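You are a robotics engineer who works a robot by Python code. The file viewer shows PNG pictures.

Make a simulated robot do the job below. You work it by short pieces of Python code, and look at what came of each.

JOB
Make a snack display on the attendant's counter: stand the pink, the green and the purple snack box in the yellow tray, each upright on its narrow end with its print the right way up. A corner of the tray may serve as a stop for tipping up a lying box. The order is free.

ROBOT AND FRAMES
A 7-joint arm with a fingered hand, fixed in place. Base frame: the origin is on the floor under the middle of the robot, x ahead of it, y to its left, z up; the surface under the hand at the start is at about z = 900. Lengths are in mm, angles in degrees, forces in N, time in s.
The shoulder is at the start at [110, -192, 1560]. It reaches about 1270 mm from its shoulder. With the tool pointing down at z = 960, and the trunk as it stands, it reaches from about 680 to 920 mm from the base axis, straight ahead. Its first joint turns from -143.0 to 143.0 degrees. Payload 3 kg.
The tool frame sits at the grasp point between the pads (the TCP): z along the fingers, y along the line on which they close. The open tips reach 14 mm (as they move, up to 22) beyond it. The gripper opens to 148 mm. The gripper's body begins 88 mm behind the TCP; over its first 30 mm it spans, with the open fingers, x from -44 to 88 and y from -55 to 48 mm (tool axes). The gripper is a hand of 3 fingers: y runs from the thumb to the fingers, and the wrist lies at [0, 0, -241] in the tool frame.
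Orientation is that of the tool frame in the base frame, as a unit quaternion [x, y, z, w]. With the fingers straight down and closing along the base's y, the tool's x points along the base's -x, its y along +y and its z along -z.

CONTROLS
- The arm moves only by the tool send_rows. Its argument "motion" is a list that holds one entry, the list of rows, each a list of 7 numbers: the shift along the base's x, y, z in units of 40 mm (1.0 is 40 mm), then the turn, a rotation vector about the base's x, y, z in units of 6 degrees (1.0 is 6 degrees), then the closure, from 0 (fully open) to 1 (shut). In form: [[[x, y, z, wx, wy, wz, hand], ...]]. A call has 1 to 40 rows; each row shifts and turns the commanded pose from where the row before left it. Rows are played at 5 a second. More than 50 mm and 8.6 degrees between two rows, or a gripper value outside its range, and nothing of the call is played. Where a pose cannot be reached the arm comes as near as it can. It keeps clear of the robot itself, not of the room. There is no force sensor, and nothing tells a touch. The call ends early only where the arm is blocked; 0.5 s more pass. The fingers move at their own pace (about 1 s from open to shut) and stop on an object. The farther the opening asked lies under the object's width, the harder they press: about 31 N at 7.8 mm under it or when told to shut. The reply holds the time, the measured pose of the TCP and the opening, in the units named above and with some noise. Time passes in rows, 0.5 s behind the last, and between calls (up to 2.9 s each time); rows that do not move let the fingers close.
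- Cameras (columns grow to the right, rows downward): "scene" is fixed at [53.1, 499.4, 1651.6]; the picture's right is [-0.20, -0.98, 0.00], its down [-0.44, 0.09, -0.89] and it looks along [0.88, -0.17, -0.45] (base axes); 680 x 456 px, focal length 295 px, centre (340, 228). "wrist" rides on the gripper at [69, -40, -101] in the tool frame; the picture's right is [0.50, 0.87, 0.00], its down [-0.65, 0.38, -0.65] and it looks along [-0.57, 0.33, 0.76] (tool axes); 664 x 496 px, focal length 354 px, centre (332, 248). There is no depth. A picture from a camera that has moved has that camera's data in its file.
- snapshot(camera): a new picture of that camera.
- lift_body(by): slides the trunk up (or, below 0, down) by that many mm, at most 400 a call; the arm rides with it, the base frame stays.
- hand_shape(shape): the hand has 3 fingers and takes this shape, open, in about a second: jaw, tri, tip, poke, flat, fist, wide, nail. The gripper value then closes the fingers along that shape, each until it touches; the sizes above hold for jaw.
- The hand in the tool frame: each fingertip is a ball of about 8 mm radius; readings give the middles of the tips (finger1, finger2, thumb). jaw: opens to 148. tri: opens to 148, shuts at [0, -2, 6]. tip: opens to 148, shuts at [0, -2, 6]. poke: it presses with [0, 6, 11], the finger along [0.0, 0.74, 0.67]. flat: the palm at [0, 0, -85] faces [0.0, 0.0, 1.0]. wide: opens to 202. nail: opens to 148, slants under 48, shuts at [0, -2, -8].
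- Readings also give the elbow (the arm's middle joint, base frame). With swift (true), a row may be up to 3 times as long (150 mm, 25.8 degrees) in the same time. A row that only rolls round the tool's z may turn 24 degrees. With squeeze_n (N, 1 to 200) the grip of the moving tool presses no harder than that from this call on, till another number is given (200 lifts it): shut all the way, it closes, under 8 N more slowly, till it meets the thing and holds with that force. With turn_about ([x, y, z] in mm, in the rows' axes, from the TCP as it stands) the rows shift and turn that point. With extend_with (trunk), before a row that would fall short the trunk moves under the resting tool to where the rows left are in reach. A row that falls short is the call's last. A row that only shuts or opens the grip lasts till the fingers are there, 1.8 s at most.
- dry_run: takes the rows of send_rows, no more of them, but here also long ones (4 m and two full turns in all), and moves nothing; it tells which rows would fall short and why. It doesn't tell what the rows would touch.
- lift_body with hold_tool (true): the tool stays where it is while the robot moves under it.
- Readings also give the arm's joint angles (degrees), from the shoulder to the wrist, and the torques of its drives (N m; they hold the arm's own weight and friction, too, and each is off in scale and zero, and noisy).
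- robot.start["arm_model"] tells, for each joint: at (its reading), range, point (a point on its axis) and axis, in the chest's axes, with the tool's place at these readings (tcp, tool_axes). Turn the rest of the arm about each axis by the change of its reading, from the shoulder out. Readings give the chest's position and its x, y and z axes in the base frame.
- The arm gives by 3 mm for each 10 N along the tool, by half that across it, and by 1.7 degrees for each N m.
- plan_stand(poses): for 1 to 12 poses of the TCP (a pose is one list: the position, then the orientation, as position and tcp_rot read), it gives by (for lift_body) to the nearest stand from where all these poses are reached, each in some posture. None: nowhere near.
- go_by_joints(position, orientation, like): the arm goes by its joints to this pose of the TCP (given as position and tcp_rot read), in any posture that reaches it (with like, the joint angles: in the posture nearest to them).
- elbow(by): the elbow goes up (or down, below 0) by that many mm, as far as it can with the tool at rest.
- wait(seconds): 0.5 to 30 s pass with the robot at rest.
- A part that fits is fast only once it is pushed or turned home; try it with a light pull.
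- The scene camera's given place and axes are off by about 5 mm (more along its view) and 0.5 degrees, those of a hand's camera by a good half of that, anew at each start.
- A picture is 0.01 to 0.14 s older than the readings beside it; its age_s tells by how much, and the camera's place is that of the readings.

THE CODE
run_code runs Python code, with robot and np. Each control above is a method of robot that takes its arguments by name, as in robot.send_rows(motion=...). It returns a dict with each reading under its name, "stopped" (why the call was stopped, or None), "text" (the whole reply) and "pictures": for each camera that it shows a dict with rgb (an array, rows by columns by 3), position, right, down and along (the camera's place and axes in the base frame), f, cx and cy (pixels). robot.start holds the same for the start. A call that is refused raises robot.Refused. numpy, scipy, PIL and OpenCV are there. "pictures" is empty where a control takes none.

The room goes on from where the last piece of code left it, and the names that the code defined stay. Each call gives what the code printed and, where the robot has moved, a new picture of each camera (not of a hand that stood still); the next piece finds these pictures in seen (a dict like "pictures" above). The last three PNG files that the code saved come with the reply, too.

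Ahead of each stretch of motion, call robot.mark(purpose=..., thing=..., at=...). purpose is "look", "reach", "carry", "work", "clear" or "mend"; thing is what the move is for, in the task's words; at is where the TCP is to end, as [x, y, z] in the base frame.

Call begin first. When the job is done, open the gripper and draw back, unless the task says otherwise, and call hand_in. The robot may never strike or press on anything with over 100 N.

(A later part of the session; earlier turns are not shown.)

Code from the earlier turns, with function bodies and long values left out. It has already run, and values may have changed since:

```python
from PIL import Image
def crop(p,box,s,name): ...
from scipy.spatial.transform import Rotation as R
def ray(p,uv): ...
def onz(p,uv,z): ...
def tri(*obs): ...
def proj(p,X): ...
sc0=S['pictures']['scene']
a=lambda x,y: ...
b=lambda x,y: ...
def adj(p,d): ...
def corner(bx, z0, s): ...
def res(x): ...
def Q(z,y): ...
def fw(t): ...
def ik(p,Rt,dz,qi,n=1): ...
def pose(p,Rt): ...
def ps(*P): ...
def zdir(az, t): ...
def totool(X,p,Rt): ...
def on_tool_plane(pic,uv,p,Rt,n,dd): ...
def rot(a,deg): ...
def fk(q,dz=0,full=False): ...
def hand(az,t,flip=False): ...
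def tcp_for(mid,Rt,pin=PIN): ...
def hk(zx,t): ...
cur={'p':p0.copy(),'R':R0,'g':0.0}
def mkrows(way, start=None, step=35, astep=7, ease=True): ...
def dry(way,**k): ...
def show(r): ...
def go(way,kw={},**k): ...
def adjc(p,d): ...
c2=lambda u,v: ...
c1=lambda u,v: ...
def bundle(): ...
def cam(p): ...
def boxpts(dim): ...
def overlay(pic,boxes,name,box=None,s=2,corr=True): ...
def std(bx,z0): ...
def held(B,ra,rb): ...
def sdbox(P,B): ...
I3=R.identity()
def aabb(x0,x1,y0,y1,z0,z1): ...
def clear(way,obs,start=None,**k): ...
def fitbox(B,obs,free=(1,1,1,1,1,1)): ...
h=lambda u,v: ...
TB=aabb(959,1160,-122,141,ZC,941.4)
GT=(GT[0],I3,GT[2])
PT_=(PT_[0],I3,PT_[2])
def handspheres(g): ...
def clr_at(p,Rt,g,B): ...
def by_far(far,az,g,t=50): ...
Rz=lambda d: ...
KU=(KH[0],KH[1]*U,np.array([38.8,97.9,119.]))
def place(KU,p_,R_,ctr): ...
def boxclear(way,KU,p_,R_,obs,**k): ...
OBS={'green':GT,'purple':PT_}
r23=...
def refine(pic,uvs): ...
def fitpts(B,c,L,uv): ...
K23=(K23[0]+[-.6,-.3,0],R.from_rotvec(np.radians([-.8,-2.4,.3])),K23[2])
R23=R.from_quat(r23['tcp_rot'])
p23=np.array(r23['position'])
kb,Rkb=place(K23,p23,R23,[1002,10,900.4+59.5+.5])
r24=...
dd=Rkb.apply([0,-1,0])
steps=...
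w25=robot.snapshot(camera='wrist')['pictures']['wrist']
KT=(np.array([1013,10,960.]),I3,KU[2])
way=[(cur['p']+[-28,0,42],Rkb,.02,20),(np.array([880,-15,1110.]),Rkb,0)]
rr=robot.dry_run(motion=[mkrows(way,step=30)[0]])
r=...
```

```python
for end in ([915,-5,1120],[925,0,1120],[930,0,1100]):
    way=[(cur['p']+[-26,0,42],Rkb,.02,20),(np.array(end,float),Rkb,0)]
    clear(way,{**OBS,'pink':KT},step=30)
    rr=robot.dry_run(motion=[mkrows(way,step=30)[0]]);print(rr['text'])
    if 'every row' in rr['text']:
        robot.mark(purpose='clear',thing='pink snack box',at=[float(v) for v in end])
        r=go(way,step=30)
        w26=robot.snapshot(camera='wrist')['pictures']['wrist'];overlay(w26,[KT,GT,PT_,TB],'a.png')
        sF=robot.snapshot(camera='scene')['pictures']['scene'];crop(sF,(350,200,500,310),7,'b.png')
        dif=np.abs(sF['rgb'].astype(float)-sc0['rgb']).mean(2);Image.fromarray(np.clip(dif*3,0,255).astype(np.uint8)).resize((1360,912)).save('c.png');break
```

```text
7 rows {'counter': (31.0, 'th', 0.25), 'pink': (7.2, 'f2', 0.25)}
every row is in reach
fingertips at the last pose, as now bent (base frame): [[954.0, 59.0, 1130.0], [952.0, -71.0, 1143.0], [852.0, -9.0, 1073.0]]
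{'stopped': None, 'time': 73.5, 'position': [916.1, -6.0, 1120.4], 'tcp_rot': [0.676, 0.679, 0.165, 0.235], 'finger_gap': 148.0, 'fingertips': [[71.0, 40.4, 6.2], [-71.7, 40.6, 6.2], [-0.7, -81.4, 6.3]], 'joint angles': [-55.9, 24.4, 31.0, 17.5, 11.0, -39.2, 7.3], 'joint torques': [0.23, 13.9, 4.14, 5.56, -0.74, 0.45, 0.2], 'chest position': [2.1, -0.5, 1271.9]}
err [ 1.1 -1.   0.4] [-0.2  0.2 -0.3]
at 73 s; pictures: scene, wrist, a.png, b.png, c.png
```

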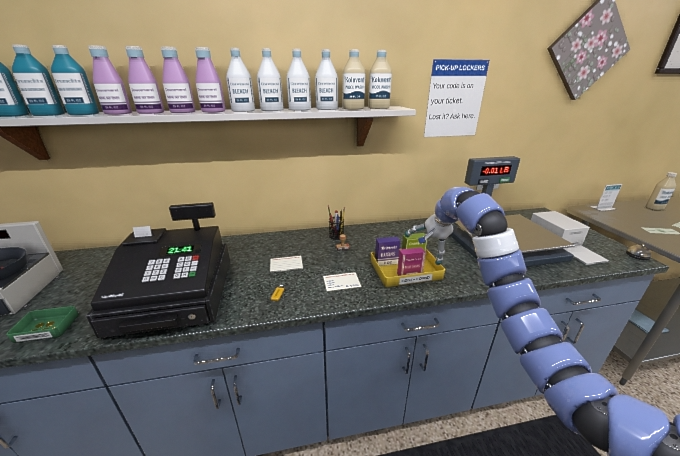

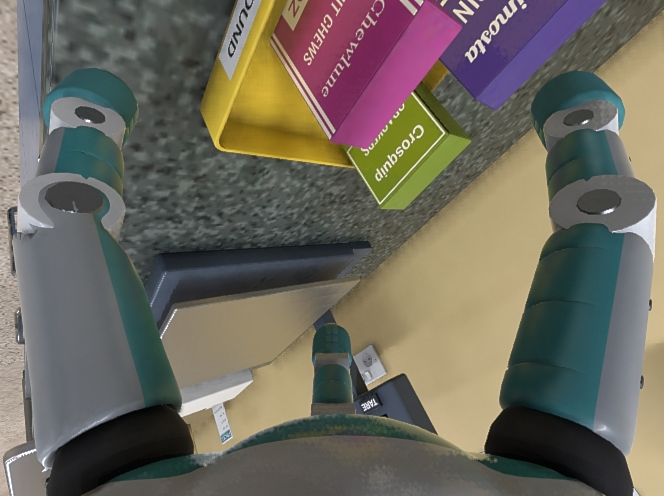

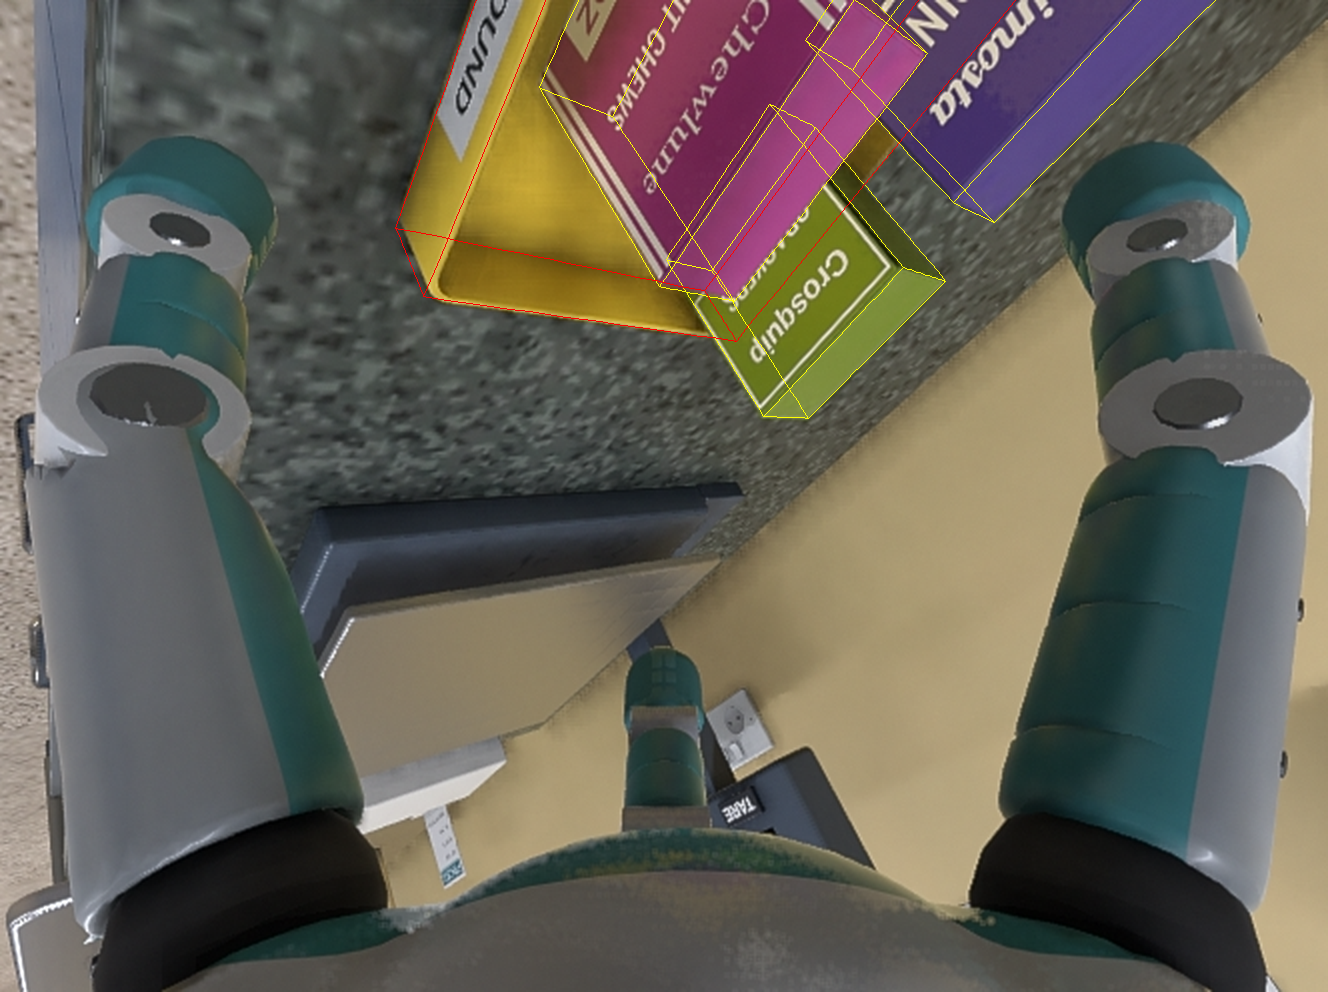

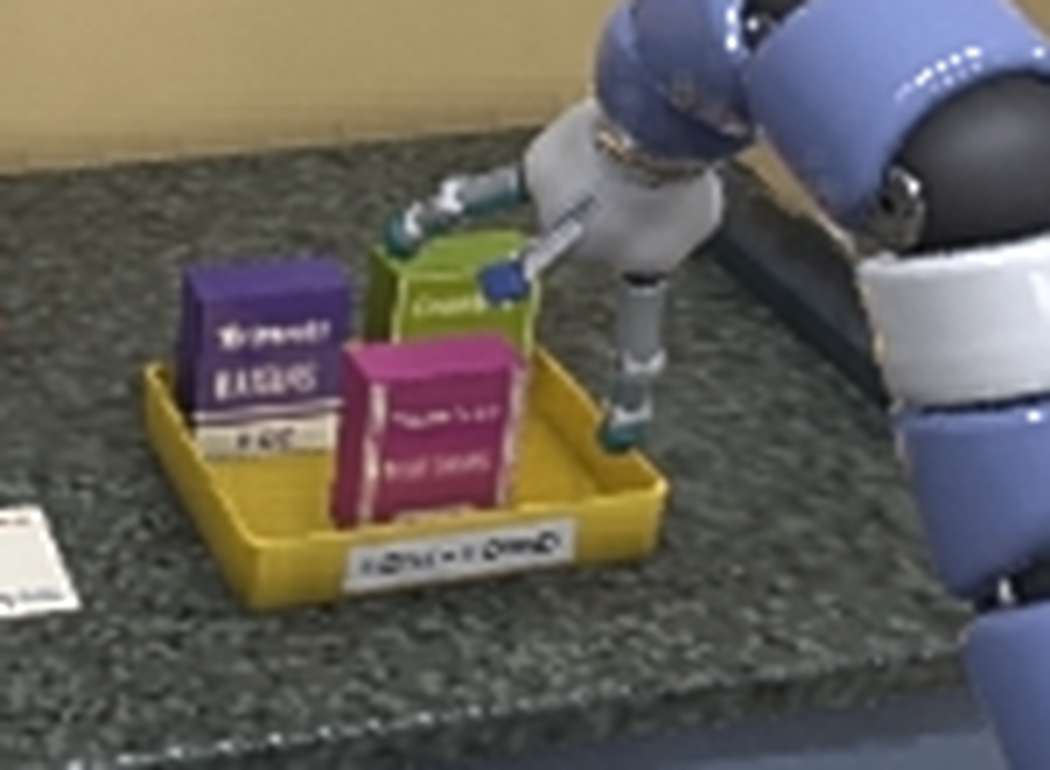

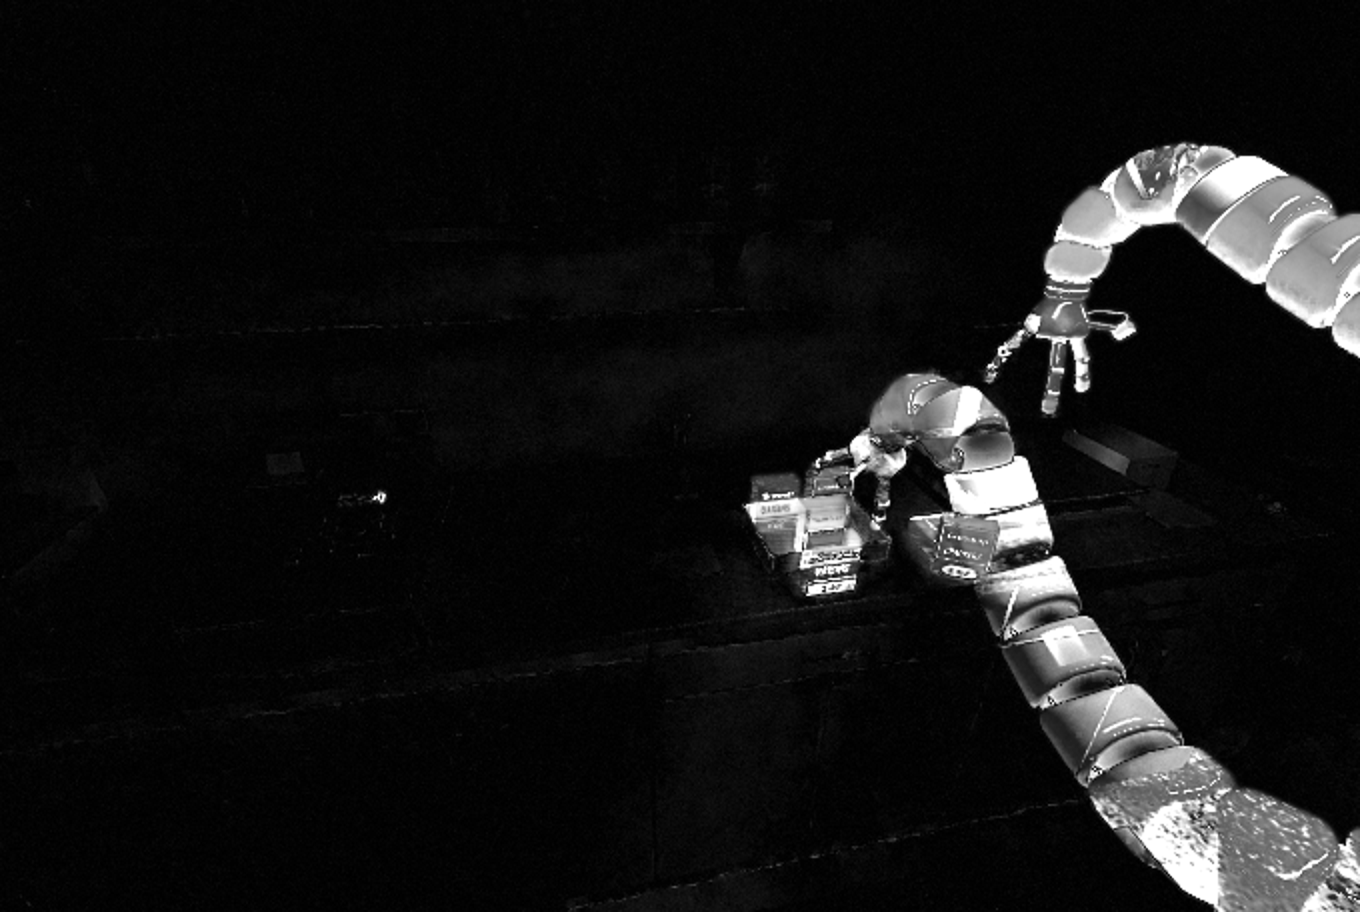

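Request:
hand_in()

```text
Handed in.
```

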